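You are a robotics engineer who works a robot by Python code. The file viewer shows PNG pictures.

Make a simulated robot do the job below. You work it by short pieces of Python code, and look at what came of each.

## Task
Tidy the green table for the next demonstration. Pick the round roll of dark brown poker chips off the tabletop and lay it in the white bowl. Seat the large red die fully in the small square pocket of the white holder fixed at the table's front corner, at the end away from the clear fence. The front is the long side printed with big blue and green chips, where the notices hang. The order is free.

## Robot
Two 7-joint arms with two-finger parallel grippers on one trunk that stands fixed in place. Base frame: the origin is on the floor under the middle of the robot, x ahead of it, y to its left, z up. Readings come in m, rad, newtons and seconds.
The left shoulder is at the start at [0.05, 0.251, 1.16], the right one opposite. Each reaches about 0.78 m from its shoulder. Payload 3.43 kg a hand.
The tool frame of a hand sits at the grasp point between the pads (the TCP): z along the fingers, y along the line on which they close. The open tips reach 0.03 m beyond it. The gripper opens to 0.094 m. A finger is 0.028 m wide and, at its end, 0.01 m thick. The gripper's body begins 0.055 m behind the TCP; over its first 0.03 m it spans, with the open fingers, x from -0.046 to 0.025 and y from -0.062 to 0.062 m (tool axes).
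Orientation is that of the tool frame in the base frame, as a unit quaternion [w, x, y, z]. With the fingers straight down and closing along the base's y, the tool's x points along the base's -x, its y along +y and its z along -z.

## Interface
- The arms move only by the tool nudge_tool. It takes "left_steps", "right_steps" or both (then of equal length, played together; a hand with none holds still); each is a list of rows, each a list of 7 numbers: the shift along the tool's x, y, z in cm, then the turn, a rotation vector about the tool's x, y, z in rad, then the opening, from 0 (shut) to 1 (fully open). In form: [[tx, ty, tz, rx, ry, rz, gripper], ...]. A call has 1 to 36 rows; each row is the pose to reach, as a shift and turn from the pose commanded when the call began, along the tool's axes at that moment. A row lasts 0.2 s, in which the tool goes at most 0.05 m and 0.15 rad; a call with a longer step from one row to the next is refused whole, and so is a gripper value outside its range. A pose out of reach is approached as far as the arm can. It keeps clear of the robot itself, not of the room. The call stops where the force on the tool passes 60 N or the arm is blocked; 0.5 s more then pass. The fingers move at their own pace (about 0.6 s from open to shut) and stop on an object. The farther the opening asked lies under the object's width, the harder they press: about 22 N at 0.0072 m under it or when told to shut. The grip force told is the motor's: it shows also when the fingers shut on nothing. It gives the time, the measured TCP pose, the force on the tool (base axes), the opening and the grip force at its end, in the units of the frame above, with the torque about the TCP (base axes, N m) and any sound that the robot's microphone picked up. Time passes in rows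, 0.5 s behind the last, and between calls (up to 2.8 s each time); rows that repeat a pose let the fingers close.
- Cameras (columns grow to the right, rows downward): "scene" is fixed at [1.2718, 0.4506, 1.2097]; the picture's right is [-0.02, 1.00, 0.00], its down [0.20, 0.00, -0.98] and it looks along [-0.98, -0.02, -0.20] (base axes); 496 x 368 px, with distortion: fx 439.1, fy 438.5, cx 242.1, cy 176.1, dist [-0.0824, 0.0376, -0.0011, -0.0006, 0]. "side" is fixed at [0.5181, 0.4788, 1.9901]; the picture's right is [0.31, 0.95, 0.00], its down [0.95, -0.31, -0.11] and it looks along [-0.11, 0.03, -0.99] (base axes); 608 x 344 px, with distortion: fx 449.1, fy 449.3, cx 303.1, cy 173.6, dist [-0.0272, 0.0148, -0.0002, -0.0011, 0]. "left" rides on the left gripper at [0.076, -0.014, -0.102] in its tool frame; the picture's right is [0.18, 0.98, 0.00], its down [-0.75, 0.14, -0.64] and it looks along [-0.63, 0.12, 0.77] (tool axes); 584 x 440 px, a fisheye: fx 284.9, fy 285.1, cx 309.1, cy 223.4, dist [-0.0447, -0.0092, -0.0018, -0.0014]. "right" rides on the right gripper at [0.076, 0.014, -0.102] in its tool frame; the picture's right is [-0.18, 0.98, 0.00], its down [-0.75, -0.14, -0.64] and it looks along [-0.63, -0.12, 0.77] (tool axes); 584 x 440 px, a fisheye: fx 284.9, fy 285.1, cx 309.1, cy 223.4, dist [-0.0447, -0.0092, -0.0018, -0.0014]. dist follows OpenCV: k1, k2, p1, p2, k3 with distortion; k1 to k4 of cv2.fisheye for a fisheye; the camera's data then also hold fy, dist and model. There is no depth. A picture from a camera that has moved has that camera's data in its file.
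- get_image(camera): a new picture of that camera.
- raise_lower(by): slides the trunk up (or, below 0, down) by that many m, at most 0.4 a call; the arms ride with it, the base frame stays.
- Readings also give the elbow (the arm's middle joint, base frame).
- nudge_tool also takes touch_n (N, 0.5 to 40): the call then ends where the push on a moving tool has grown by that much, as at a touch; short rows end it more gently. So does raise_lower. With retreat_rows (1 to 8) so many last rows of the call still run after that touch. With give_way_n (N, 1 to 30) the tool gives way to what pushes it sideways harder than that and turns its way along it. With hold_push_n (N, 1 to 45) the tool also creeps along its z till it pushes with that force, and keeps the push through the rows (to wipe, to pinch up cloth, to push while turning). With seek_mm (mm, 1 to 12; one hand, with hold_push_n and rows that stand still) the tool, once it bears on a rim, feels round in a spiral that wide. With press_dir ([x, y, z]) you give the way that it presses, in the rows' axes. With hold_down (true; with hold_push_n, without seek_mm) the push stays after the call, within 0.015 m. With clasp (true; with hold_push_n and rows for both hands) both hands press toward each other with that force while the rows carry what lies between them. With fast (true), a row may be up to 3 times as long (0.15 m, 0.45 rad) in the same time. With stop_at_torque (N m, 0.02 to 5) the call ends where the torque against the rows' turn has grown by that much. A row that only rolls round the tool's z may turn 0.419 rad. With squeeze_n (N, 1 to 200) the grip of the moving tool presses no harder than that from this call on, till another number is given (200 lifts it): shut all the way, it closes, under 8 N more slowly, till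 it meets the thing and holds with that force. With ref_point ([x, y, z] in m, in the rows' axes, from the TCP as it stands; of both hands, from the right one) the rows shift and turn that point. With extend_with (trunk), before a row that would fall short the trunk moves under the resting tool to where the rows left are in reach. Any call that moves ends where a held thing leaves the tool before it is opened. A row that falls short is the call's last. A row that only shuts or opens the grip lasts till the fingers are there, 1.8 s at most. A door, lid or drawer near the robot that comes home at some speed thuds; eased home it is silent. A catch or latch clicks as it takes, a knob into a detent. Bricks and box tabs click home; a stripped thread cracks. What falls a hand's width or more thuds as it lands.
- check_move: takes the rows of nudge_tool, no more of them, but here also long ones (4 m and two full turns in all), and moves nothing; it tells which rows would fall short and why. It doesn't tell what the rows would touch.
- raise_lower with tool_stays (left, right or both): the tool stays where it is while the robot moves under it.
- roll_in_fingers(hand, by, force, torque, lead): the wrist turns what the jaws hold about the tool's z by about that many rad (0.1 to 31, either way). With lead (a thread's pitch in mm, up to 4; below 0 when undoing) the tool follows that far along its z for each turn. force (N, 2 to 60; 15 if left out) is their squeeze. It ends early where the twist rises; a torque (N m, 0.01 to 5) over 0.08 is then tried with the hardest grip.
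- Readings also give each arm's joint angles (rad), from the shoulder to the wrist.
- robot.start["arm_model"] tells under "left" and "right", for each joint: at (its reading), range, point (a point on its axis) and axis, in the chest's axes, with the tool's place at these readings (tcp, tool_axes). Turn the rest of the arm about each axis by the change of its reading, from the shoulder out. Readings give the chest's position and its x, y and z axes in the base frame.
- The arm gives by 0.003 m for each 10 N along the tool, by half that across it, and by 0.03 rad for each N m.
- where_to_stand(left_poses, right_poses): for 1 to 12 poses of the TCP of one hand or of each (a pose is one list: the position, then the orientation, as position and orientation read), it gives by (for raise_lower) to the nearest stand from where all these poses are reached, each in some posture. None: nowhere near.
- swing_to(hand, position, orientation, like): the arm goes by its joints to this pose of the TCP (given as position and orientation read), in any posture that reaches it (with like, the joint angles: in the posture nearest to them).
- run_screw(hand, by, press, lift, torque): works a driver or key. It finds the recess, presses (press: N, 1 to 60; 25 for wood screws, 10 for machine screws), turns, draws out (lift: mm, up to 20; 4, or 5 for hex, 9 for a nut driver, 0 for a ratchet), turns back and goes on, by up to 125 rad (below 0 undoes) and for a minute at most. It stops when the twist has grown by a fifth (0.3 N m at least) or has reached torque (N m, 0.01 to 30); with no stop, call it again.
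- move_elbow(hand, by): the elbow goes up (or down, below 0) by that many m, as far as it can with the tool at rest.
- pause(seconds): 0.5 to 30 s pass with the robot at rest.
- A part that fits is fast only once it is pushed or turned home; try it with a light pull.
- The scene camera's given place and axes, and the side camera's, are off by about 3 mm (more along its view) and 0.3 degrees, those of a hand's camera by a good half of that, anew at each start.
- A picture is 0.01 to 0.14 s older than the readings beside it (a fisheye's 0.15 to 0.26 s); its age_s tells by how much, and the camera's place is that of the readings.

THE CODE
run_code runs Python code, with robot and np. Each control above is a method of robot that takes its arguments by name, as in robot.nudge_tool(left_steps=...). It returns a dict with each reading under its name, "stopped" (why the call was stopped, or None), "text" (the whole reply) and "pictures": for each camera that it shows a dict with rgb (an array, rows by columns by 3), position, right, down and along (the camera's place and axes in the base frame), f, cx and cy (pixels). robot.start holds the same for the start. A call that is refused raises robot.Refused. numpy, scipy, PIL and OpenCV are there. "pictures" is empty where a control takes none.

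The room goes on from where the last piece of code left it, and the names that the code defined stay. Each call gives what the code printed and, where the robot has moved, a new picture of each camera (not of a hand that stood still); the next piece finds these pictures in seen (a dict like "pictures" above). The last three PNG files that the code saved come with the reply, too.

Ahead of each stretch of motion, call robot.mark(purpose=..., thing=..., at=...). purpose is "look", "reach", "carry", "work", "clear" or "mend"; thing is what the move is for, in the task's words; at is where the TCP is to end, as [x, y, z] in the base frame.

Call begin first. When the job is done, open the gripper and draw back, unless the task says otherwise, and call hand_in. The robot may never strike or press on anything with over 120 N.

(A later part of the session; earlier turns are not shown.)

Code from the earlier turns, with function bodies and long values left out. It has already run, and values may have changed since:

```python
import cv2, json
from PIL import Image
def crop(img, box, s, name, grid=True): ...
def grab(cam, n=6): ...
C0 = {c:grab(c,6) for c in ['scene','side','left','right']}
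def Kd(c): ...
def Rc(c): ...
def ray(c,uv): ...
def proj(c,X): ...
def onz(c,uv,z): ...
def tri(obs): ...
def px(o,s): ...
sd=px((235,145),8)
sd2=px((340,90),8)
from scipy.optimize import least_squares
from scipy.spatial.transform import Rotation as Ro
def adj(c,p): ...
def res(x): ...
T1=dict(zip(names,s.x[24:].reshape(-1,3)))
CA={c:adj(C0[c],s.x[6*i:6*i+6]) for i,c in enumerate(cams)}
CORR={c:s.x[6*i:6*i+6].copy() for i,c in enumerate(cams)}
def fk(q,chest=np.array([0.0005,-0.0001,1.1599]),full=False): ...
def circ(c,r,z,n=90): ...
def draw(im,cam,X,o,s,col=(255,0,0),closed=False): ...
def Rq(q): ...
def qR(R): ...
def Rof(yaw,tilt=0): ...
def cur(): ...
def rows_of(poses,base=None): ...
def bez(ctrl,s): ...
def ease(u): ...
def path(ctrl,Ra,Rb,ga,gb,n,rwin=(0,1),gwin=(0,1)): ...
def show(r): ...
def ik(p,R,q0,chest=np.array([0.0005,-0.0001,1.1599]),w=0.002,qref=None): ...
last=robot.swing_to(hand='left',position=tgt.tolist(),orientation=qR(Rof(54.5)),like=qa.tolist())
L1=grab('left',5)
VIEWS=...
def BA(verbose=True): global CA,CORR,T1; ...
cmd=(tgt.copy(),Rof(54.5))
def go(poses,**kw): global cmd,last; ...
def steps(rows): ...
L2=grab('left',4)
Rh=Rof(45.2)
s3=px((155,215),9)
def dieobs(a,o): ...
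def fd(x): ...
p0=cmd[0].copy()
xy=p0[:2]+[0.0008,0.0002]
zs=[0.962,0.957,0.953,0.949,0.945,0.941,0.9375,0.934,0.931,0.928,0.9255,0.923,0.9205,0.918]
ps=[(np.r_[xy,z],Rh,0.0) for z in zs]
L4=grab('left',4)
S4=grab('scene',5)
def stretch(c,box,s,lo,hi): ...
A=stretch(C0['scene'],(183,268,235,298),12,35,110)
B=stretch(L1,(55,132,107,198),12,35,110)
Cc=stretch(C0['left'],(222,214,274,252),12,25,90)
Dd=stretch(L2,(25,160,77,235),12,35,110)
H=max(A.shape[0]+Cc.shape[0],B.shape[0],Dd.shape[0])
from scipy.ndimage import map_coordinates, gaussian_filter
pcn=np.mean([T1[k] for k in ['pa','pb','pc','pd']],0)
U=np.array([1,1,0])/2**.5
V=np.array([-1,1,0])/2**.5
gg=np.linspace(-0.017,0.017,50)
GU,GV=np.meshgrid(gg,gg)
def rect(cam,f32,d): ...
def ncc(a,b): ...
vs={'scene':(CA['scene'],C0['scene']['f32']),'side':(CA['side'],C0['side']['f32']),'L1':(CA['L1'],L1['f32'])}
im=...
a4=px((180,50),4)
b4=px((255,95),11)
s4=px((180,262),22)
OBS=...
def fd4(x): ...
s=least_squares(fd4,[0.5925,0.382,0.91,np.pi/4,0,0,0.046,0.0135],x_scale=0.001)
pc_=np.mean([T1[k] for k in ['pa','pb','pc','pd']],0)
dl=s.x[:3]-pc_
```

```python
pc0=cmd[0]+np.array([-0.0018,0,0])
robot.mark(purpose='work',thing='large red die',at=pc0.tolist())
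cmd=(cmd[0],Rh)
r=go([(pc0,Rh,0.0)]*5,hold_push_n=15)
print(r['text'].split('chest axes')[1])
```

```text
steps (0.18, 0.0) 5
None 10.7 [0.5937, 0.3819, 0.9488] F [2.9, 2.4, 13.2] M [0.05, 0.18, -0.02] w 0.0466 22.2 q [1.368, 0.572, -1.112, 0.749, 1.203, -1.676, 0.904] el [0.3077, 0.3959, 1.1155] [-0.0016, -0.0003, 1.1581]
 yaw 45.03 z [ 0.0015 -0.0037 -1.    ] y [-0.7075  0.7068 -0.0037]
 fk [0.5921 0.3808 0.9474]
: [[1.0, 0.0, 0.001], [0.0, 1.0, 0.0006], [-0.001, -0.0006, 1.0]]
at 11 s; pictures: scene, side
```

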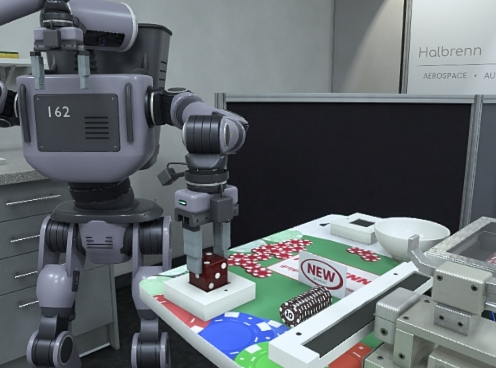

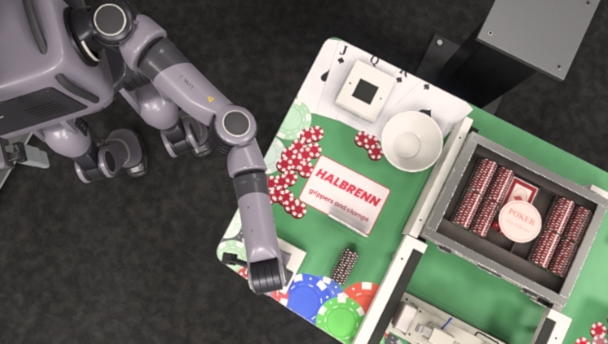

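```python
rr=robot.get_image(camera='left'); print([k for k in rr if k!='text'], rr['text'][:400])
L5=grab('left',3); crop(L5['rgb'],(255,95,375,170),9,'b.png')
for z in (0.878,):
    Q=np.array([onz(CA['side'],sd(*q),z) for q in [(876,820),(990,880),(868,1125),(755,1062)]]); print(Q,Q.mean(0))
rl=np.array([0.6505,0.538,0.8785])
Rr=Rof(45,30); zr=Rr[:,2]
gr=rl-0.026*zr; pre_r=gr-0.05*zr+[0,0,0.012]
print(gr,pre_r)
cmd=(np.array([0.5933,0.3818,0.9445]),Rh)
p1=np.array([0.5933,0.3818,0.948])
ps=[(p1,Rh,1.0),(p1,Rh,1.0),(p1+[0,0,0.001],Rh,1.0)]
ps2=path([p1,p1+[0,0,0.085],pre_r+[-0.02,-0.04,0.065],pre_r],Rh,Rr,1,1,12,rwin=(0.2,1))
for p,R,g in ps2:
    tips=np.array([p+R@np.array([x,y,0.03]) for x in(-.014,.014) for y in(-.057,-.047,.047,.057)])
    cam=p+R@np.array([0.085,-0.014,-0.11])
    print(p,'tip min z',tips[:,2].min().round(3),'cam',cam)
print(steps(rows_of(ps+ps2,cmd)))
print(robot.check_move(left_steps=rows_of(ps+ps2+[(gr,Rr,1)],cmd))['text'])
```

```text
['stopped', 'taken', 'pictures'] taken
[[0.6094 0.5536 0.878 ]
 [0.6374 0.5812 0.878 ]
 [0.696  0.5226 0.878 ]
 [0.6675 0.4957 0.878 ]] [0.6526 0.5382 0.878 ]
[0.6413 0.5288 0.901 ] [0.6236 0.5111 0.9563]
[0.5933 0.3818 0.9512] tip min z 0.921 cam [0.5433 0.3117 1.0612]
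[0.5934 0.3825 0.9607] tip min z 0.931 cam [0.5434 0.3124 1.0707]
[0.5938 0.3857 0.9755] tip min z 0.945 cam [0.5434 0.3152 1.0851]
[0.595  0.395  0.9928] tip min z 0.962 cam [0.5424 0.3222 1.0997]
[0.5978 0.4136 1.0056] tip min z 0.975 cam [0.5412 0.3367 1.1076]
[0.6021 0.4375 1.008 ] tip min z 0.976 cam [0.5404 0.3557 1.1029]
[0.6071 0.4607 1.0015] tip min z 0.969 cam [0.54   0.3736 1.0877]
[0.6121 0.4801 0.9903] tip min z 0.957 cam [0.5401 0.3881 1.0668]
[0.6167 0.4945 0.9776] tip min z 0.945 cam [0.5407 0.3986 1.045 ]
[0.6204 0.5041 0.9665] tip min z 0.933 cam [0.5416 0.4054 1.0262]
[0.6228 0.5094 0.959 ] tip min z 0.926 cam [0.5423 0.4091 1.0135]
[0.6236 0.5111 0.9563] tip min z 0.923 cam [0.5426 0.4103 1.0091]
(2.46, 0.085)
every row is in reach
at 11 s; pictures: scene, side, b.png
```

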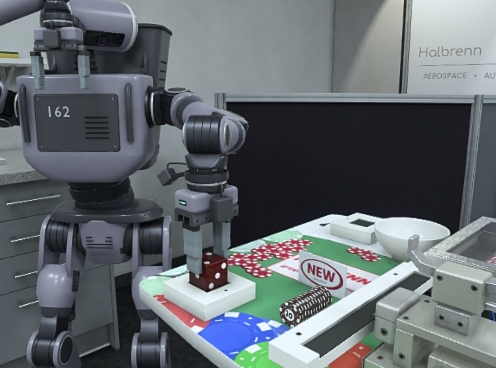

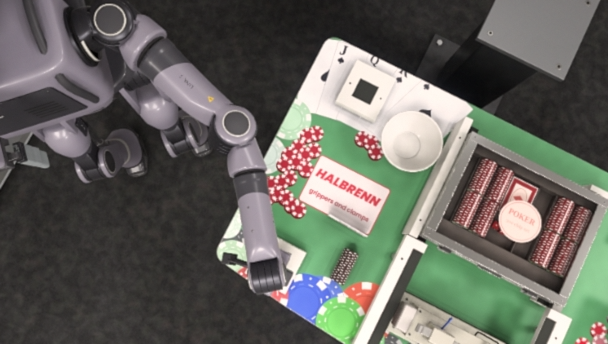

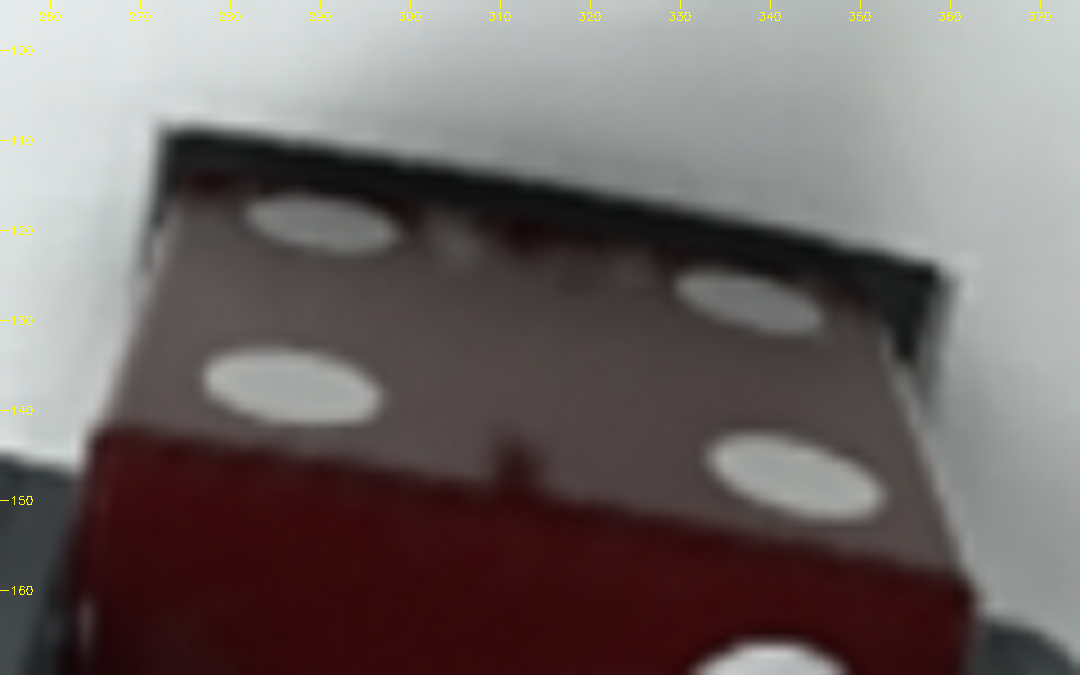

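```python
up=cmd[0]+[0,0,0.04]
robot.mark(purpose='clear',thing='large red die',at=up.tolist())
r=go([(cmd[0].copy(),Rh,0.68)]+path([cmd[0],up],Rh,Rh,0.68,0.9,3))
pf,_=fk(np.array(last['left_joint angles']),np.array(last['chest position'])); cmd=((pf+cur()[0])/2,Rh); print('cmd',cmd[0])
if r['stopped'] is None and cmd[0][2]>0.975:
    robot.mark(purpose='reach',thing='roll of dark brown poker chips',at=gr.tolist())
    ps2=path([cmd[0],cmd[0]+[0.005,0.04,0.025],pre_r+[-0.015,-0.025,0.04],pre_r],Rh,Rr,0.9,1,8,rwin=(0.05,1),gwin=(0,.4))
    r=go(ps2)
    L6=grab('left',5); S6=grab('scene',5); st6=dict(last)
    crop(L6['rgb'],(200,60,430,230),6,'a.png')
    crop(S6['rgb'],(155,200,355,340),6,'b.png')
```

```text
steps (2.0, 0.0) 4
None 12.8 [0.5929, 0.3803, 0.981] F [0.5, -0.3, 0.5] M [-0.04, 0.02, -0.03] w 0.0844 0.1 q [1.421, 0.578, -1.094, 0.768, 1.199, -1.744, 0.916] el [0.3049, 0.4003, 1.1286] [-0.0005, 0.0004, 1.1573]
 yaw 45.18000000000001 z [ 0.0015 -0.0037 -1.    ] y [-0.7093  0.7049 -0.0037]
 fk [0.5924 0.381  0.9809]
cmd [0.5926 0.3807 0.981 ]
steps (2.84, 0.107) 8
None 14.8 [0.623, 0.511, 0.9544] F [0.3, 0.3, -0.5] M [0.0, -0.04, 0.01] w 0.0937 0.1 q [1.346, 0.798, -1.229, 0.923, 0.925, -1.288, 0.93] el [0.267, 0.4492, 1.1104] [0.0002, -0.0005, 1.1523]
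 yaw 45.05000000000001 z [ 0.3533  0.3537 -0.8661] y [-0.7078  0.7064 -0.0002]
 fk [0.6232 0.5105 0.954 ]
at 15 s; pictures: scene, left, side, a.png, b.png
```

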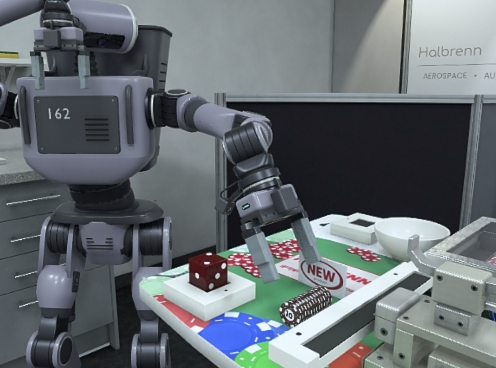

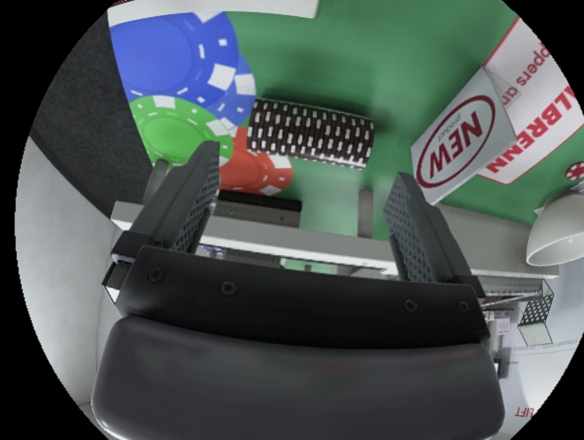

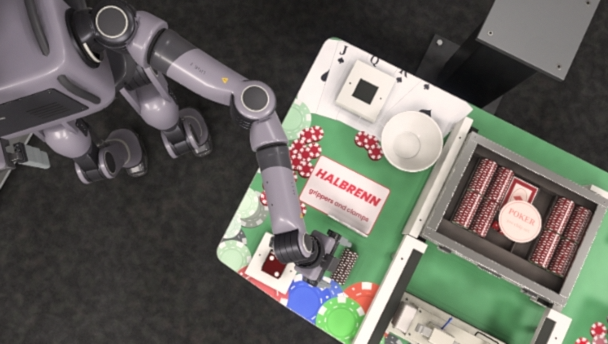

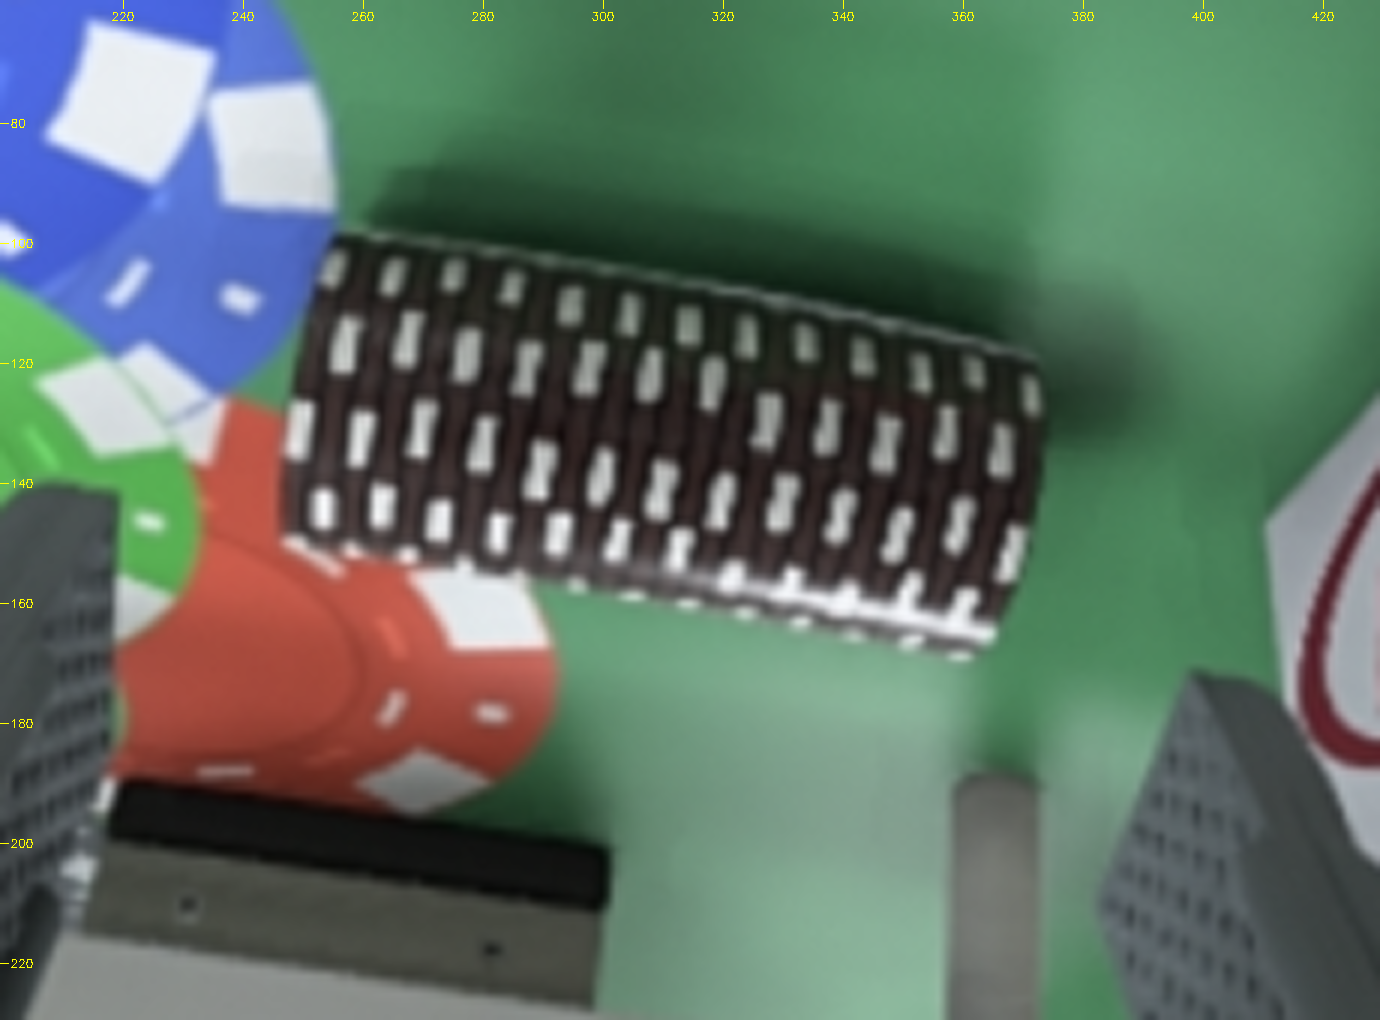

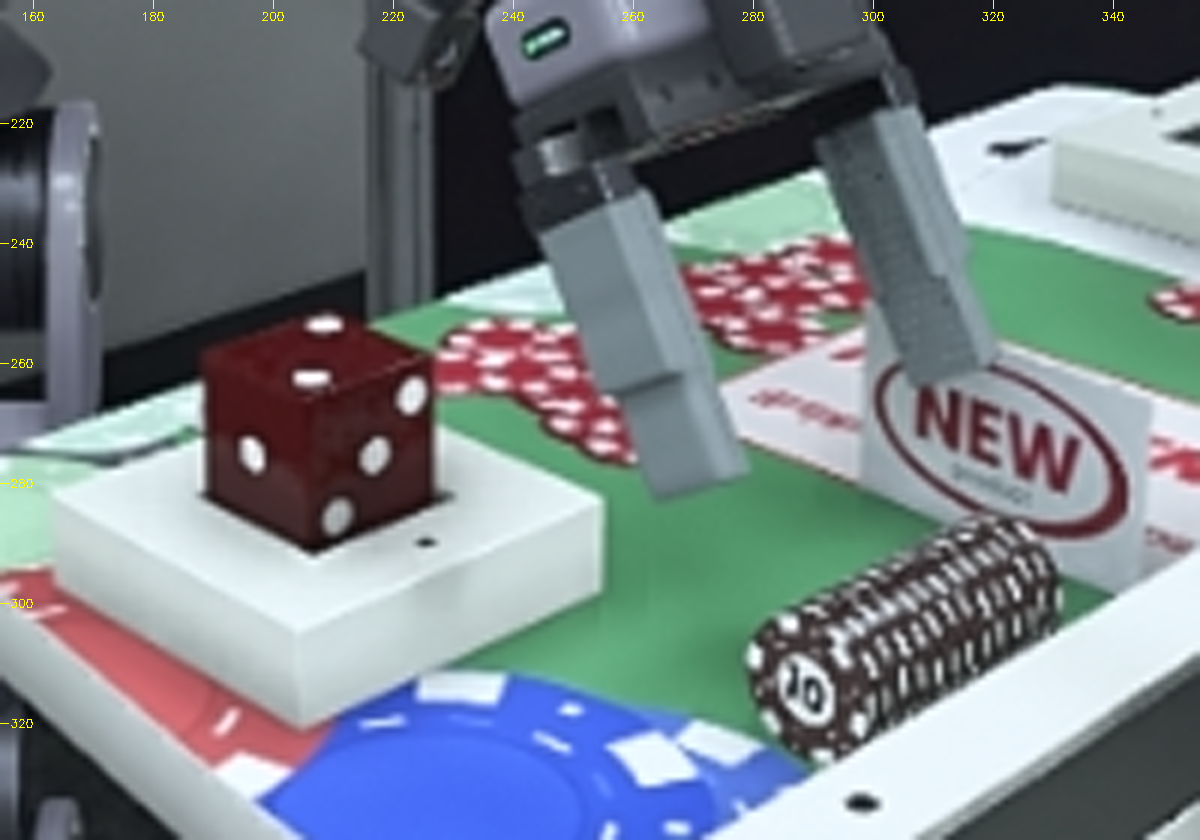

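```python
a6=px((200,60),6); L6c=adj(L6,CORR['left']); ZT=0.8588
print('cam in tool',cur()[1].T@(L6['position']-cur()[0]))
sideL=np.array([a6(*q) for q in [(335,232),(700,285),(1040,357),(282,545),(630,600),(975,660)]])
endA=np.array([a6(*q) for q in [(318,280),(292,370),(281,470)]]); endB=np.array([a6(*q) for q in [(1048,420),(1035,520),(1003,615)]])
sR=px((270,275),14)
sideS=np.array([sR(*q) for q in [(250,358),(450,268),(620,185)]]); faceS=sR(268,562)
def fr(x,cam,useS=True):
    c=np.array([x[0],x[1],ZT+x[4]]); a=np.array([np.cos(x[2]),np.sin(x[2]),0]); r=[]
    for cm,pp in ((cam,sideL),)+(((CA['scene'],sideS),) if useS else ()):
        for v in ray(cm,pp):
            n=np.cross(v,a); n/=np.linalg.norm(n); r.append((abs((c-cm['position'])@n)-x[4])/0.0004)
    b=np.cross([0,0,1],a); th=np.linspace(0,2*np.pi,720)
    for sgn,pp in ((-1,endA),(1,endB)):
        X=c+sgn*a*x[3]/2+x[4]*(np.cos(th)[:,None]*b+np.sin(th)[:,None]*np.array([0,0,1]))
        nrm=X-(c+sgn*a*x[3]/2); vis=np.einsum('ij,ij->i',nrm,cam['position']-X)>0
        uv=proj(cam,X[vis])
        for p in pp:
            i=np.argmin(np.abs(uv[:,1]-p[1])); r.append((uv[i,0]-p[0])/0.6)
    if useS: r+=list((proj(CA['scene'],c-a*x[3]/2)-faceS)/0.6)
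    return np.array(r)
for cam,us in ((L6c,True),(L6c,False),(L6,False)):
    s=least_squares(fr,[0.651,0.538,np.radians(135),0.082,0.0195],args=(cam,us),x_scale=0.001,diff_step=None)
    print(s.x,np.degrees(s.x[2]),s.fun.round(1),'u,v',s.x[:2]@U[:2],s.x[:2]@V[:2])
# finger pads in the picture as a check of the hand camera
p,R=cur()
for y in(-.047,.047):
    print([proj(L6c,p+R@np.array([x,y,0.03])).round(1) for x in (.014,-.014)], [proj(L6,p+R@np.array([x,y,0.03])).round(1) for x in (.014,-.014)])
print(a6(120,492),a6(1192,672),a6(1098,905))
print('tcp u,v',p@U,p@V)
```

```text
cam in tool [ 0.0748 -0.0155 -0.1028]
[0.6525 0.5398 2.3442 0.081  0.0194] 134.31181275966875 [-2.9 -1.5 -0.3 -0.4  0.  -1.5  2.7  0.3 -0.4 -0.8  0.5 -0.2 -0.5  0.1
  0.4  1.7  0.1] u,v 0.8430249926357719 -0.07968737266617461
[0.6528 0.5404 2.3573 0.0814 0.0191] 135.0653552785046 [-0.4 -0.   0.3 -0.5  0.6 -0.2 -0.7  0.6  0.1 -0.6  0.1  0.5] u,v 0.8437625639305777 -0.07947897794600599
[0.6544 0.5407 2.355  0.0828 0.0194] 134.93219232302187 [-0.4 -0.   0.3 -0.6  0.6 -0.2 -0.7  0.6  0.1 -0.6  0.1  0.5] u,v 0.8450850663802226 -0.08042592044779916
[array([223.2, 139.4]), array([221.6, 185.2])] [array([226.7, 137.9]), array([224.9, 183. ])]
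[array([400. , 169.6]), array([383.5, 210.1])] [array([400.4, 167.6]), array([384.3, 207.5])]
[219.5 141.5] [398.1667 171.5   ] [382.5    210.3333]
tcp u,v 0.8018590898655449 -0.07919595949289332
at 15 s; pictures: none, as the robot has not moved
```

```python
cmd=(np.array([0.6231,0.5108,0.9543]),Rr)
rl=0.8435*U-0.0790*V+np.array([0,0,ZT+0.0195]); gr=rl-0.026*zr; print(rl,gr)
robot.mark(purpose='reach',thing='roll of dark brown poker chips',at=gr.tolist())
r=go(path([cmd[0],gr],Rr,Rr,1,1,6)+[(gr,Rr,0.0)])
L7=grab('left',4); S7=grab('scene',4); st7=dict(last)
crop(L7['rgb'],(180,90,450,290),5,'a.png')
crop(S7['rgb'],(170,215,355,340),6,'b.png')
```

```text
[0.6523 0.5406 0.8783] [0.6431 0.5314 0.9008]
steps (1.52, 0.0) 7
None 17.3 [0.6438, 0.5314, 0.9033] F [-0.6, 0.4, -0.5] M [0.02, 0.0, 0.02] w 0.0822 22.1 q [1.306, 0.635, -1.208, 0.548, 0.932, -1.096, 0.771] el [0.2958, 0.4112, 1.0937] [0.0001, -0.0006, 1.1522]
 yaw 45.03 z [ 0.3541  0.3519 -0.8665] y [-0.7074  0.7068 -0.002 ]
 fk [0.6438 0.5309 0.9011]
at 17 s; pictures: scene, left, side, a.png, b.png
```

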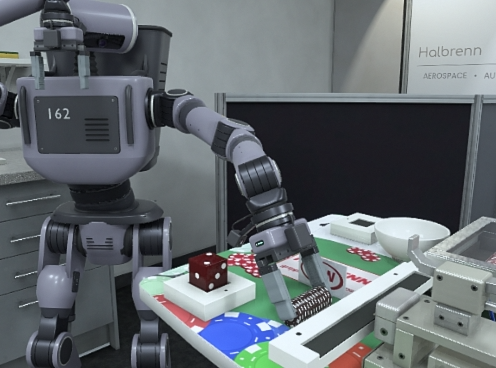

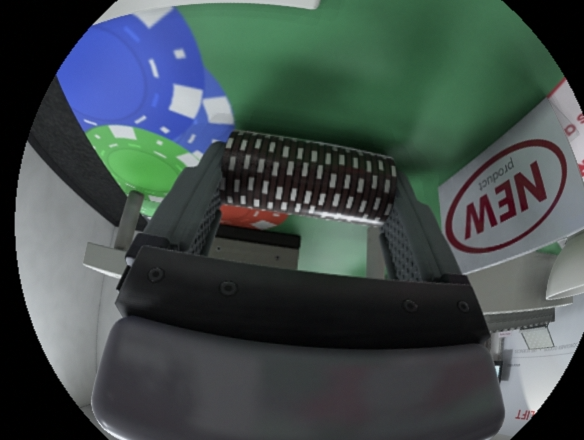

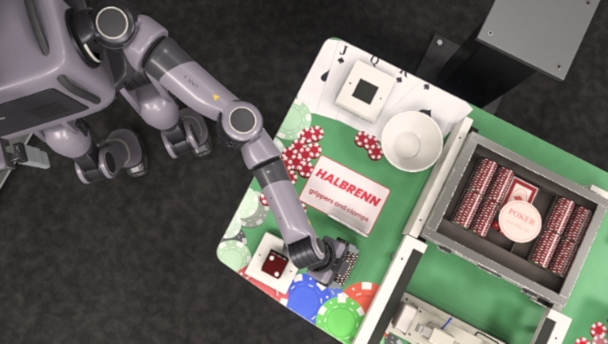

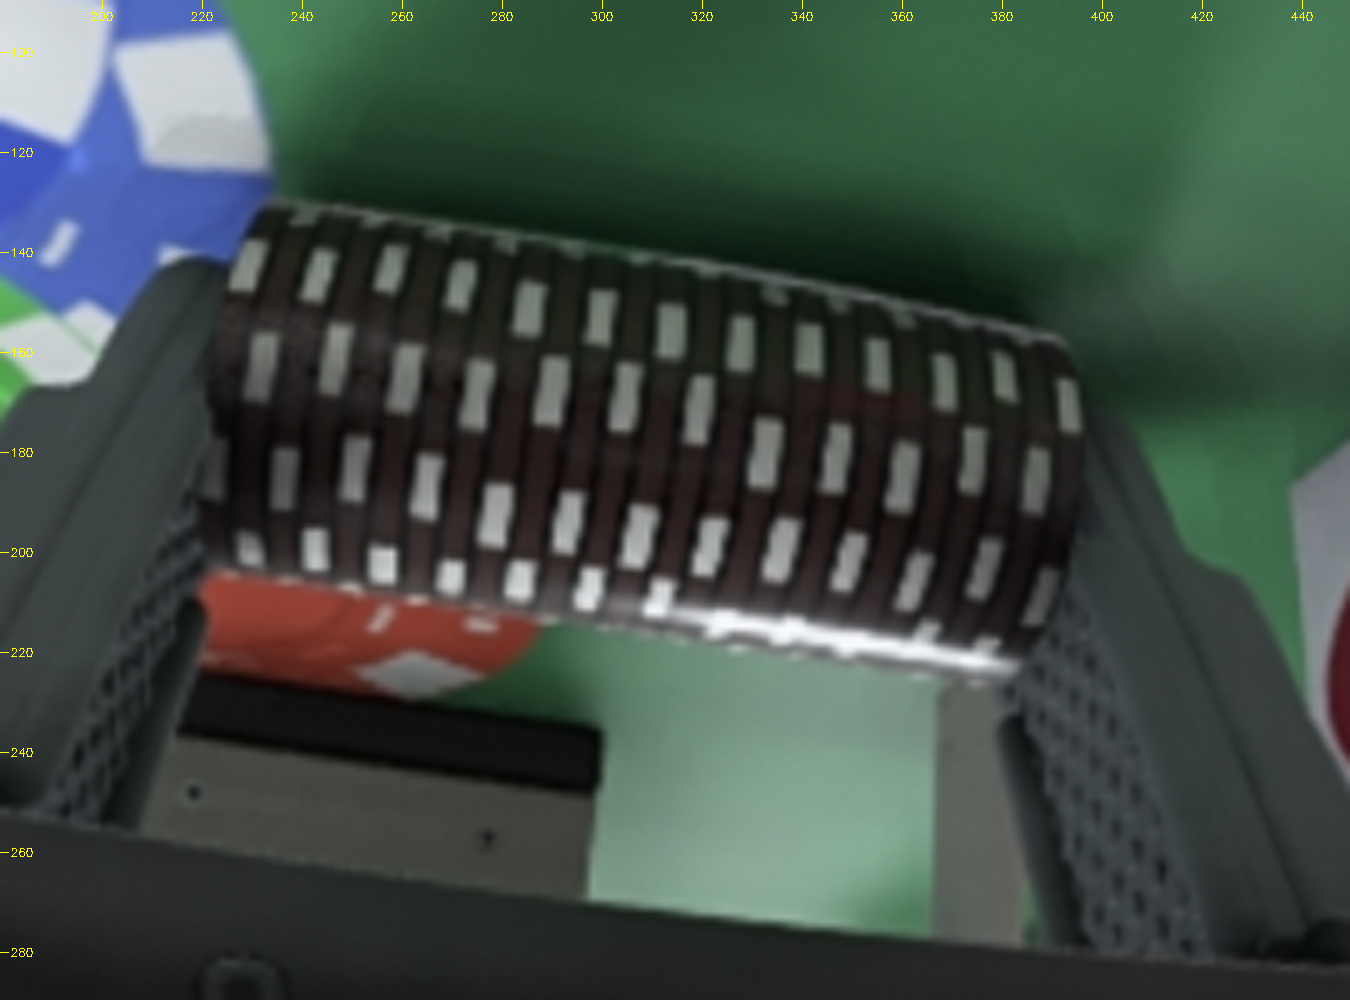

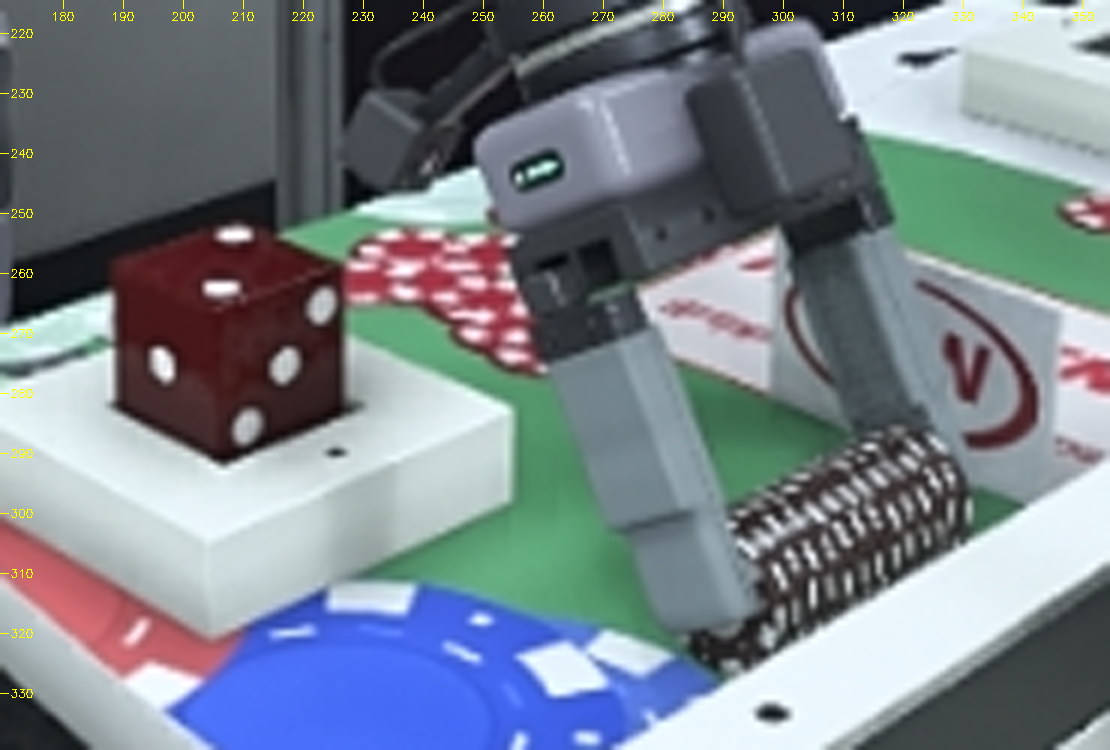

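```python
rimD=np.array([sd2(*q) for q in [(332,400),(826,420),(575,166),(580,660),(400,238),(755,242),(752,590),(405,590)]])
sB=px((365,205),12)
rimS=np.array([sB(*q) for q in [(112,250),(1030,340),(450,147),(720,424),(250,163),(850,207),(900,410)]])
lB=px((430,155),10)
rimL=np.array([lB(*q) for q in [(580,156),(805,390),(365,824),(140,590),(700,618),(300,275)]])
def fb(x):
    r=[]
    for cam,pp,sg in ((CA['side'],rimD,0.0015),(CA['scene'],rimS,0.003),(CA['left'],rimL,0.002)):
        Q=onz(cam,pp,x[2]); r+=list((np.linalg.norm(Q[:,:2]-x[:2],axis=1)-x[3])/sg)
    return np.array(r)
s=least_squares(fb,[0.415,0.786,0.926,0.075],x_scale=0.001,loss='soft_l1'); print(s.x,s.fun.round(1))
bot=np.array([sd2(*q) for q in [(428,440),(645,440),(540,335),(535,550)]]); print('bottom',onz(CA['side'],bot,0.865).mean(0))
BW=s.x.copy()
Rb=Rof(55,24); zb=Rb[:,2]
out=np.array([np.cos(np.radians(55)),np.sin(np.radians(55)),0])
cen=np.r_[BW[:2],ZT+0.038]+0.003*out
place=cen-0.026*zb; hovb=place+[0,0,0.062]; print(place,hovb)
ps=path([cmd[0],cmd[0]+[0,0,0.2],hovb+[0.06,-0.07,0.07],hovb],Rr,Rb,0,0,16,rwin=(0.2,0.95))
for p,R,g in ps:
    c=p+0.026*R[:,2]
    tips=np.array([p+R@np.array([x,y,z]) for x in(-.014,.014) for y,z in((-.051,.03),(.051,.03),(.058,0))])
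    print(p,'roll bottom',(c[2]-0.0195).round(3),'u',(c@U).round(3),'lead v',(tips@V).max().round(3),'dist bowl',np.linalg.norm(c[:2]-BW[:2]).round(3))
print(steps(rows_of(ps,cmd)))
print(robot.check_move(left_steps=rows_of(ps+[(place,Rb,0)],cmd))['text'])
```

```text
[0.4152 0.7844 0.9275 0.0752] [-1.   0.1 -0.2  0.3 -0.8  0.4 -0.2  0.6  0.1  0.1  0.5 -0.1 -0.2  0.8
 -0.   0.4  0.2 -0.2 -0.2 -3.   1. ]
bottom [0.4147 0.787  0.865 ]
[0.4108 0.7782 0.9206] [0.4108 0.7782 0.9826]
[0.6431 0.5314 0.905 ] roll bottom 0.863 u 0.844 lead v -0.021 dist bowl 0.34
[0.6427 0.5318 0.9175] roll bottom 0.875 u 0.844 lead v -0.02 dist bowl 0.339
[0.6409 0.5337 0.9375] roll bottom 0.895 u 0.844 lead v -0.018 dist bowl 0.337
[0.6359 0.5389 0.9637] roll bottom 0.922 u 0.844 lead v -0.011 dist bowl 0.33
[0.6248 0.5502 0.9927] roll bottom 0.951 u 0.844 lead v 0.005 dist bowl 0.314
[0.6058 0.5699 1.0185] roll bottom 0.976 u 0.844 lead v 0.033 dist bowl 0.286
[0.58   0.5966 1.0356] roll bottom 0.993 u 0.844 lead v 0.07 dist bowl 0.249
[0.551  0.6269 1.0428] roll bottom 1.0 u 0.845 lead v 0.112 dist bowl 0.207
[0.5216 0.6578 1.0421] roll bottom 0.999 u 0.846 lead v 0.155 dist bowl 0.164
[0.4938 0.6873 1.0357] roll bottom 0.993 u 0.847 lead v 0.196 dist bowl 0.123
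[0.4689 0.7139 1.0258] roll bottom 0.983 u 0.848 lead v 0.232 dist bowl 0.086
[0.4479 0.7367 1.0141] roll bottom 0.971 u 0.848 lead v 0.263 dist bowl 0.055
[0.4314 0.7548 1.0023] roll bottom 0.959 u 0.849 lead v 0.288 dist bowl 0.031
[0.4198 0.7678 0.9921] roll bottom 0.949 u 0.85 lead v 0.305 dist bowl 0.013
[0.413  0.7756 0.9851] roll bottom 0.942 u 0.851 lead v 0.316 dist bowl 0.004
[0.4108 0.7782 0.9826] roll bottom 0.939 u 0.851 lead v 0.319 dist bowl 0.003
(4.26, 0.026)
every row is in reach
at 17 s; pictures: scene, side
```

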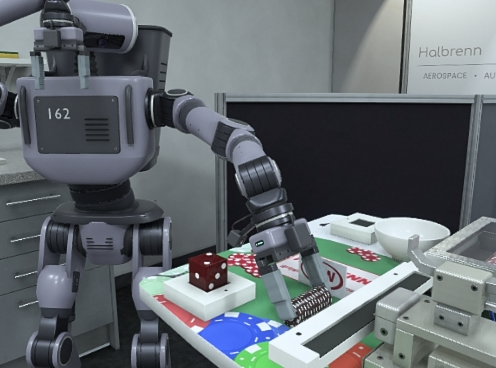

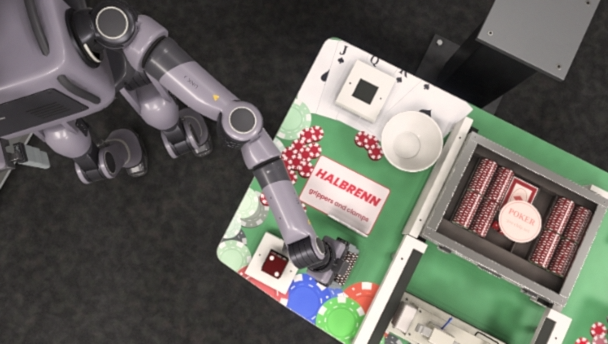

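```python
ps=path([cmd[0],cmd[0]+[0,0,0.19],hovb+[0.07,-0.08,0.035],hovb],Rr,Rb,0,0,16,rwin=(0.2,0.95))
ok=all((p+0.026*R[:,2])[2]-0.0195>0.936 for p,R,g in ps if ((p+0.058*R[:,1])@V)>0.0); print(ok)
if ok:
    robot.mark(purpose='carry',thing='roll of dark brown poker chips',at=place.tolist())
    r=go(ps)
    L8=grab('left',4); S8=grab('scene',4); D8=grab('side',3); st8=dict(last)
    crop(L8['rgb'],(140,20,500,300),4,'a.png')
    crop(S8['rgb'],(340,150,480,280),8,'b.png')
```

```text
True
steps (4.1, 0.026) 16
None 20.9 [0.4126, 0.7797, 0.9806] F [-0.6, 0.1, -3.4] M [-0.06, 0.01, 0.01] w 0.0822 22.1 q [1.237, 1.293, -1.019, 0.707, 1.189, -1.253, 0.356] el [0.1455, 0.5308, 1.1329] [0.0003, -0.0004, 1.1577]
 yaw 54.849999999999994 z [ 0.233   0.3367 -0.9123] y [-0.8177  0.5757  0.0036]
 fk [0.4132 0.7795 0.9805]
at 21 s; pictures: scene, left, side, a.png, b.png
```

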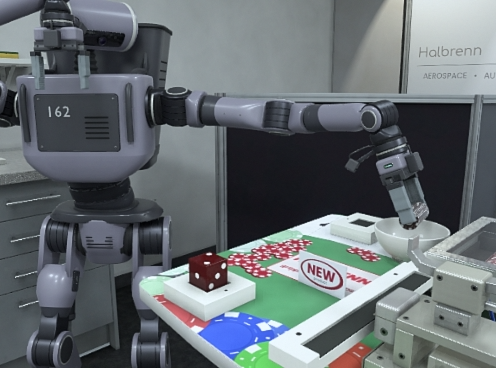

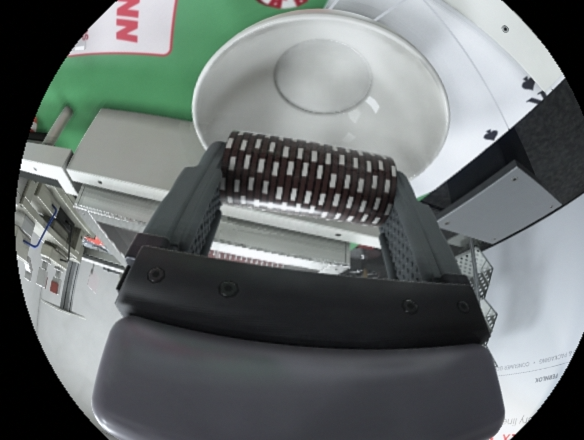

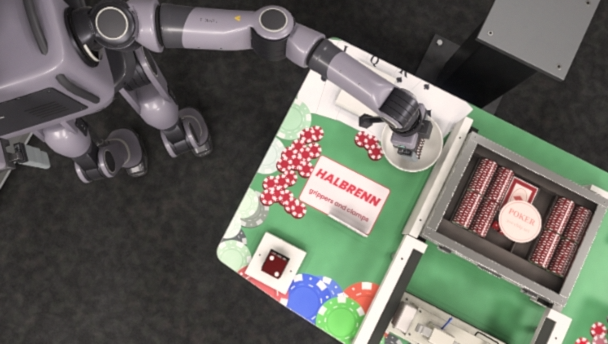

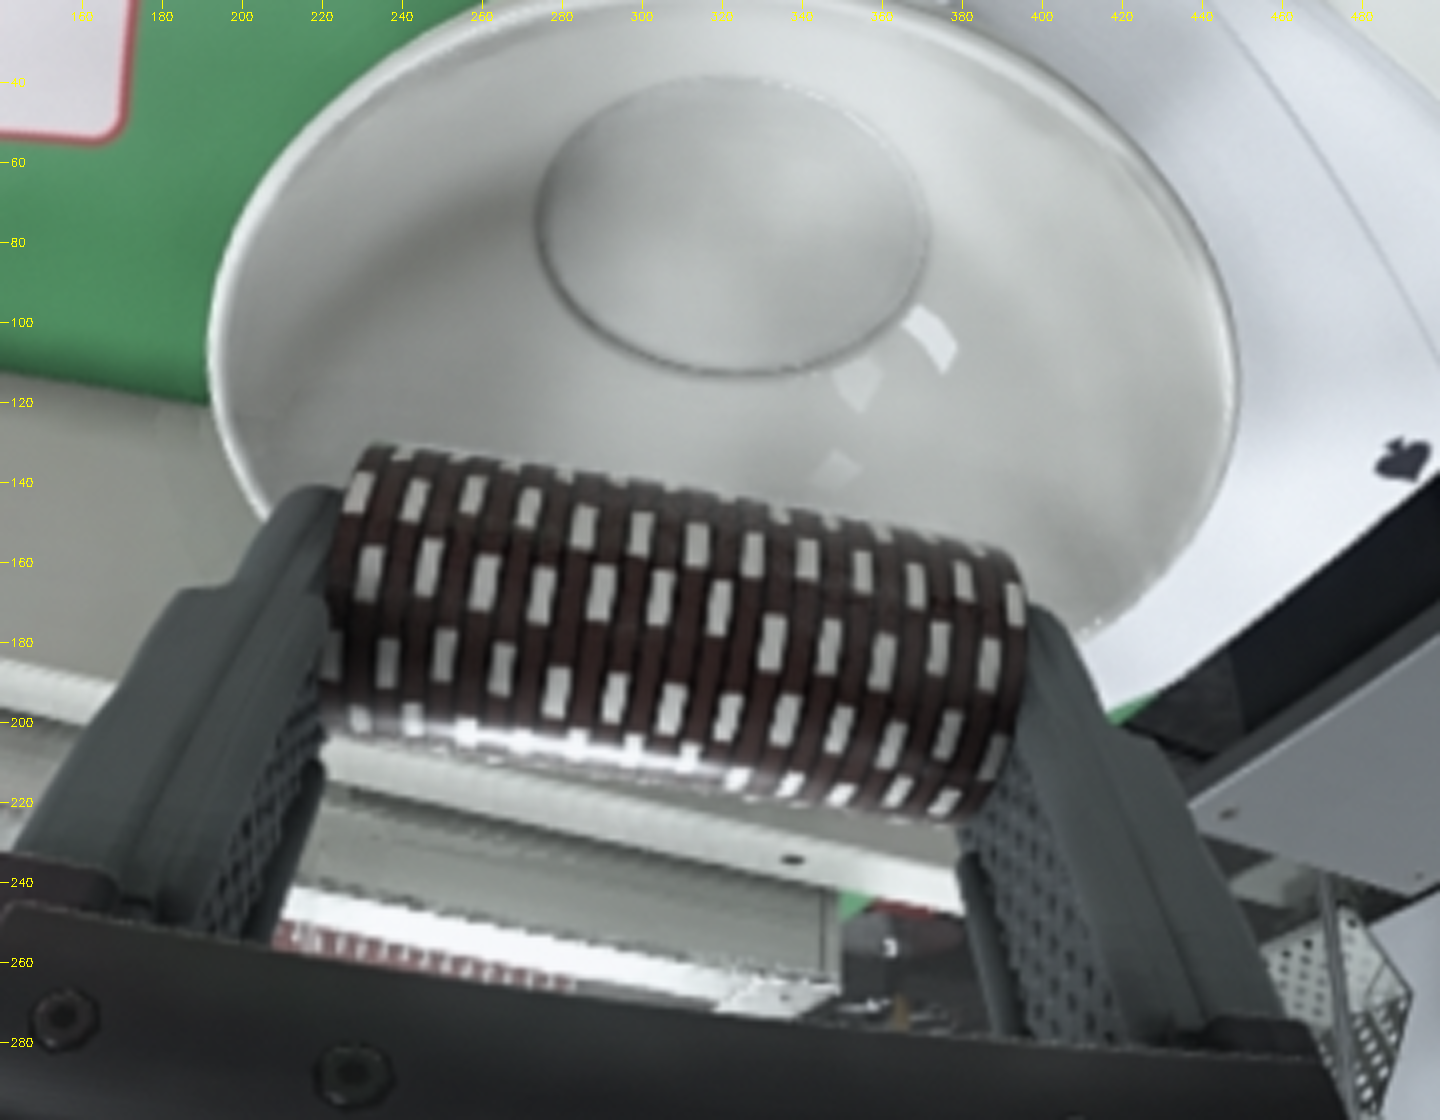

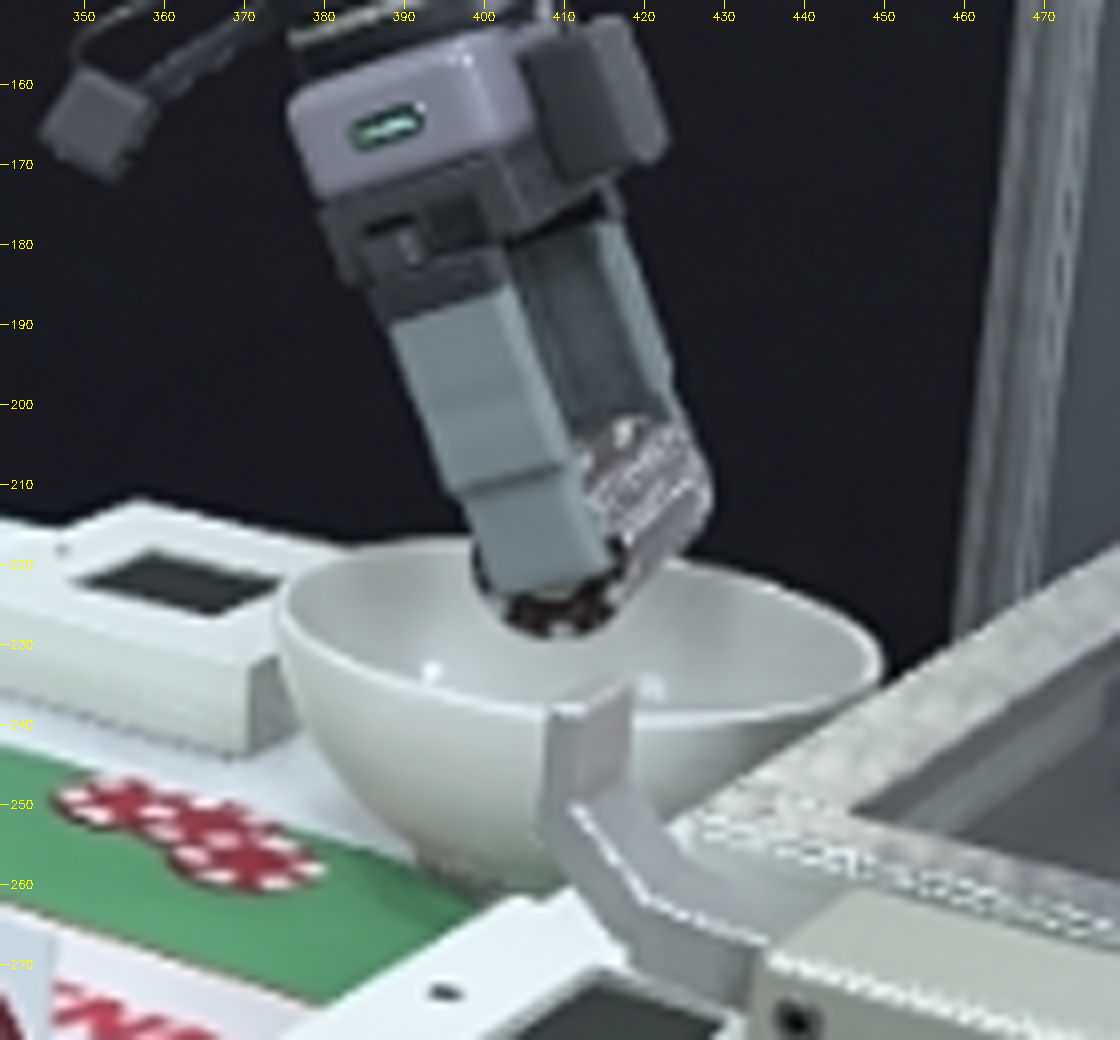

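```python
a8=px((140,20),4); L8c=adj(L8,CORR['left'])
rim8=np.array([a8(*q) for q in [(207,350),(240,205),(350,70),(470,0),(930,0),(1100,112),(1210,260),(1241,385),(1200,525),(1110,622),(262,520),(225,455)]])
bot8=np.array([a8(*q) for q in [(538,215),(570,125),(720,74),(860,120),(931,232),(880,325),(740,377),(600,333)]])
def fc(x,pp,z=None,r=None):
    zz=x[2] if z is None else z; rr=x[3] if r is None else r
    Q=onz(L8c,pp,zz); return np.r_[(np.linalg.norm(Q[:,:2]-x[:2],axis=1)-rr)/0.0005,(x[2]-zz)*10,(x[3]-rr)*10]
s=least_squares(fc,BW,args=(rim8,None,0.075),x_scale=0.001); print('rim',s.x,s.fun.round(1)); b8=s.x.copy()
for z in (0.863,0.866,0.87):
    s=least_squares(fc,[.415,.785,z,.033],args=(bot8,z),x_scale=0.001); print('floor',s.x)
p,R=cur(); c=p+0.026*R[:,2]; yv=Rb[:,1]
print('roll centre',c,'bowl-roll out',(np.r_[b8[:2],0]-c*[1,1,0])@out,'along y',(np.r_[b8[:2],0]-c*[1,1,0])@yv)
print('cam in tool',R.T@(L8['position']-p))
for y in(-.0411,.0411): print([proj(L8c,p+R@np.array([x,y,0.03])).round(1) for x in (.014,)])
print(a8(342,490),a8(1028,602))
```

```text
rim [0.4135 0.785  0.9272 0.075 ] [-1.8 -1.   0.8  1.7  1.3 -1.4 -1.5  0.1  0.3  0.5  0.7  0.2  0.   0. ]
floor [0.4161 0.7899 0.863  0.0361]
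floor [0.4152 0.7881 0.866  0.0355]
floor [0.414  0.7856 0.87   0.0347]
roll centre [0.4187 0.7885 0.9569] bowl-roll out -0.005799122904214818 along y 0.0022242163742912094
cam in tool [ 0.0757 -0.0153 -0.1032]
[array([233.9, 141.2])]
[array([389.2, 167.6])]
[225. 142.] [396.5 170. ]
at 21 s; pictures: none, as the robot has not moved
```

```python
cmd=(np.array([0.4128,0.7796,0.9806]),Rb)
sh=-0.0035*out+0.002*yv
zs=[0.975,0.968,0.960,0.952,0.945,0.939,0.934,0.930,0.9265,0.9235,0.921,0.9185,0.916,0.914,0.912]
ps=[(np.r_[(cmd[0]+sh*min(1,(i+1)/3))[:2],z],Rb,0.0) for i,z in enumerate(zs)]
robot.mark(purpose='carry',thing='roll of dark brown poker chips',at=[*map(float,ps[-1][0][:2]),0.92])
def go(poses,**kw):
    global last,cmd
    rows=rows_of(poses,cmd); print('steps',steps(rows),len(rows))
    last=robot.nudge_tool(left_steps=rows,**kw); show(last)
    pf,Rf=fk(np.array(last['left_joint angles']),np.array(last['chest position'])); print(' fk',pf, last['text'].split('chest axes')[1][70:])
    if last['stopped'] is None: cmd=(poses[-1][0].copy(),poses[-1][1].copy())
    else: cmd=((pf+cur()[0])/2,poses[-1][1].copy())
    return last
r=go(ps,touch_n=2.5)
L9=grab('left',3); S9=grab('scene',3)
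crop(L9['rgb'],(100,20,530,300),3,'a.png')
crop(S9['rgb'],(340,150,480,280),8,'b.png')
```

```text
steps (0.81, 0.0) 15
stopped in row 15 (left hand): the force on the tool changed by as much as was asked; the commanded pose now lies on the row's line, as far along as the tool got 24.9 [0.4083, 0.7775, 0.9198] F [0.4, 0.4, -2.5] M [-0.02, 0.0, -0.03] w 0.0822 21.7 q [1.054, 1.283, -1.019, 0.696, 1.29, -1.108, 0.377] el [0.1438, 0.5294, 1.1193] [0.0003, -0.0005, 1.1577]
 yaw 54.93000000000001 z [ 0.2312  0.3319 -0.9145] y [-0.8185  0.5746  0.0016]
 fk [0.4088 0.7772 0.9192] opped in row 15 (left hand): the force on the tool changed by as much as was asked; the commanded pose now lies on the row's line, as far along as the tool got
at 25 s; pictures: scene, left, side, a.png, b.png
```

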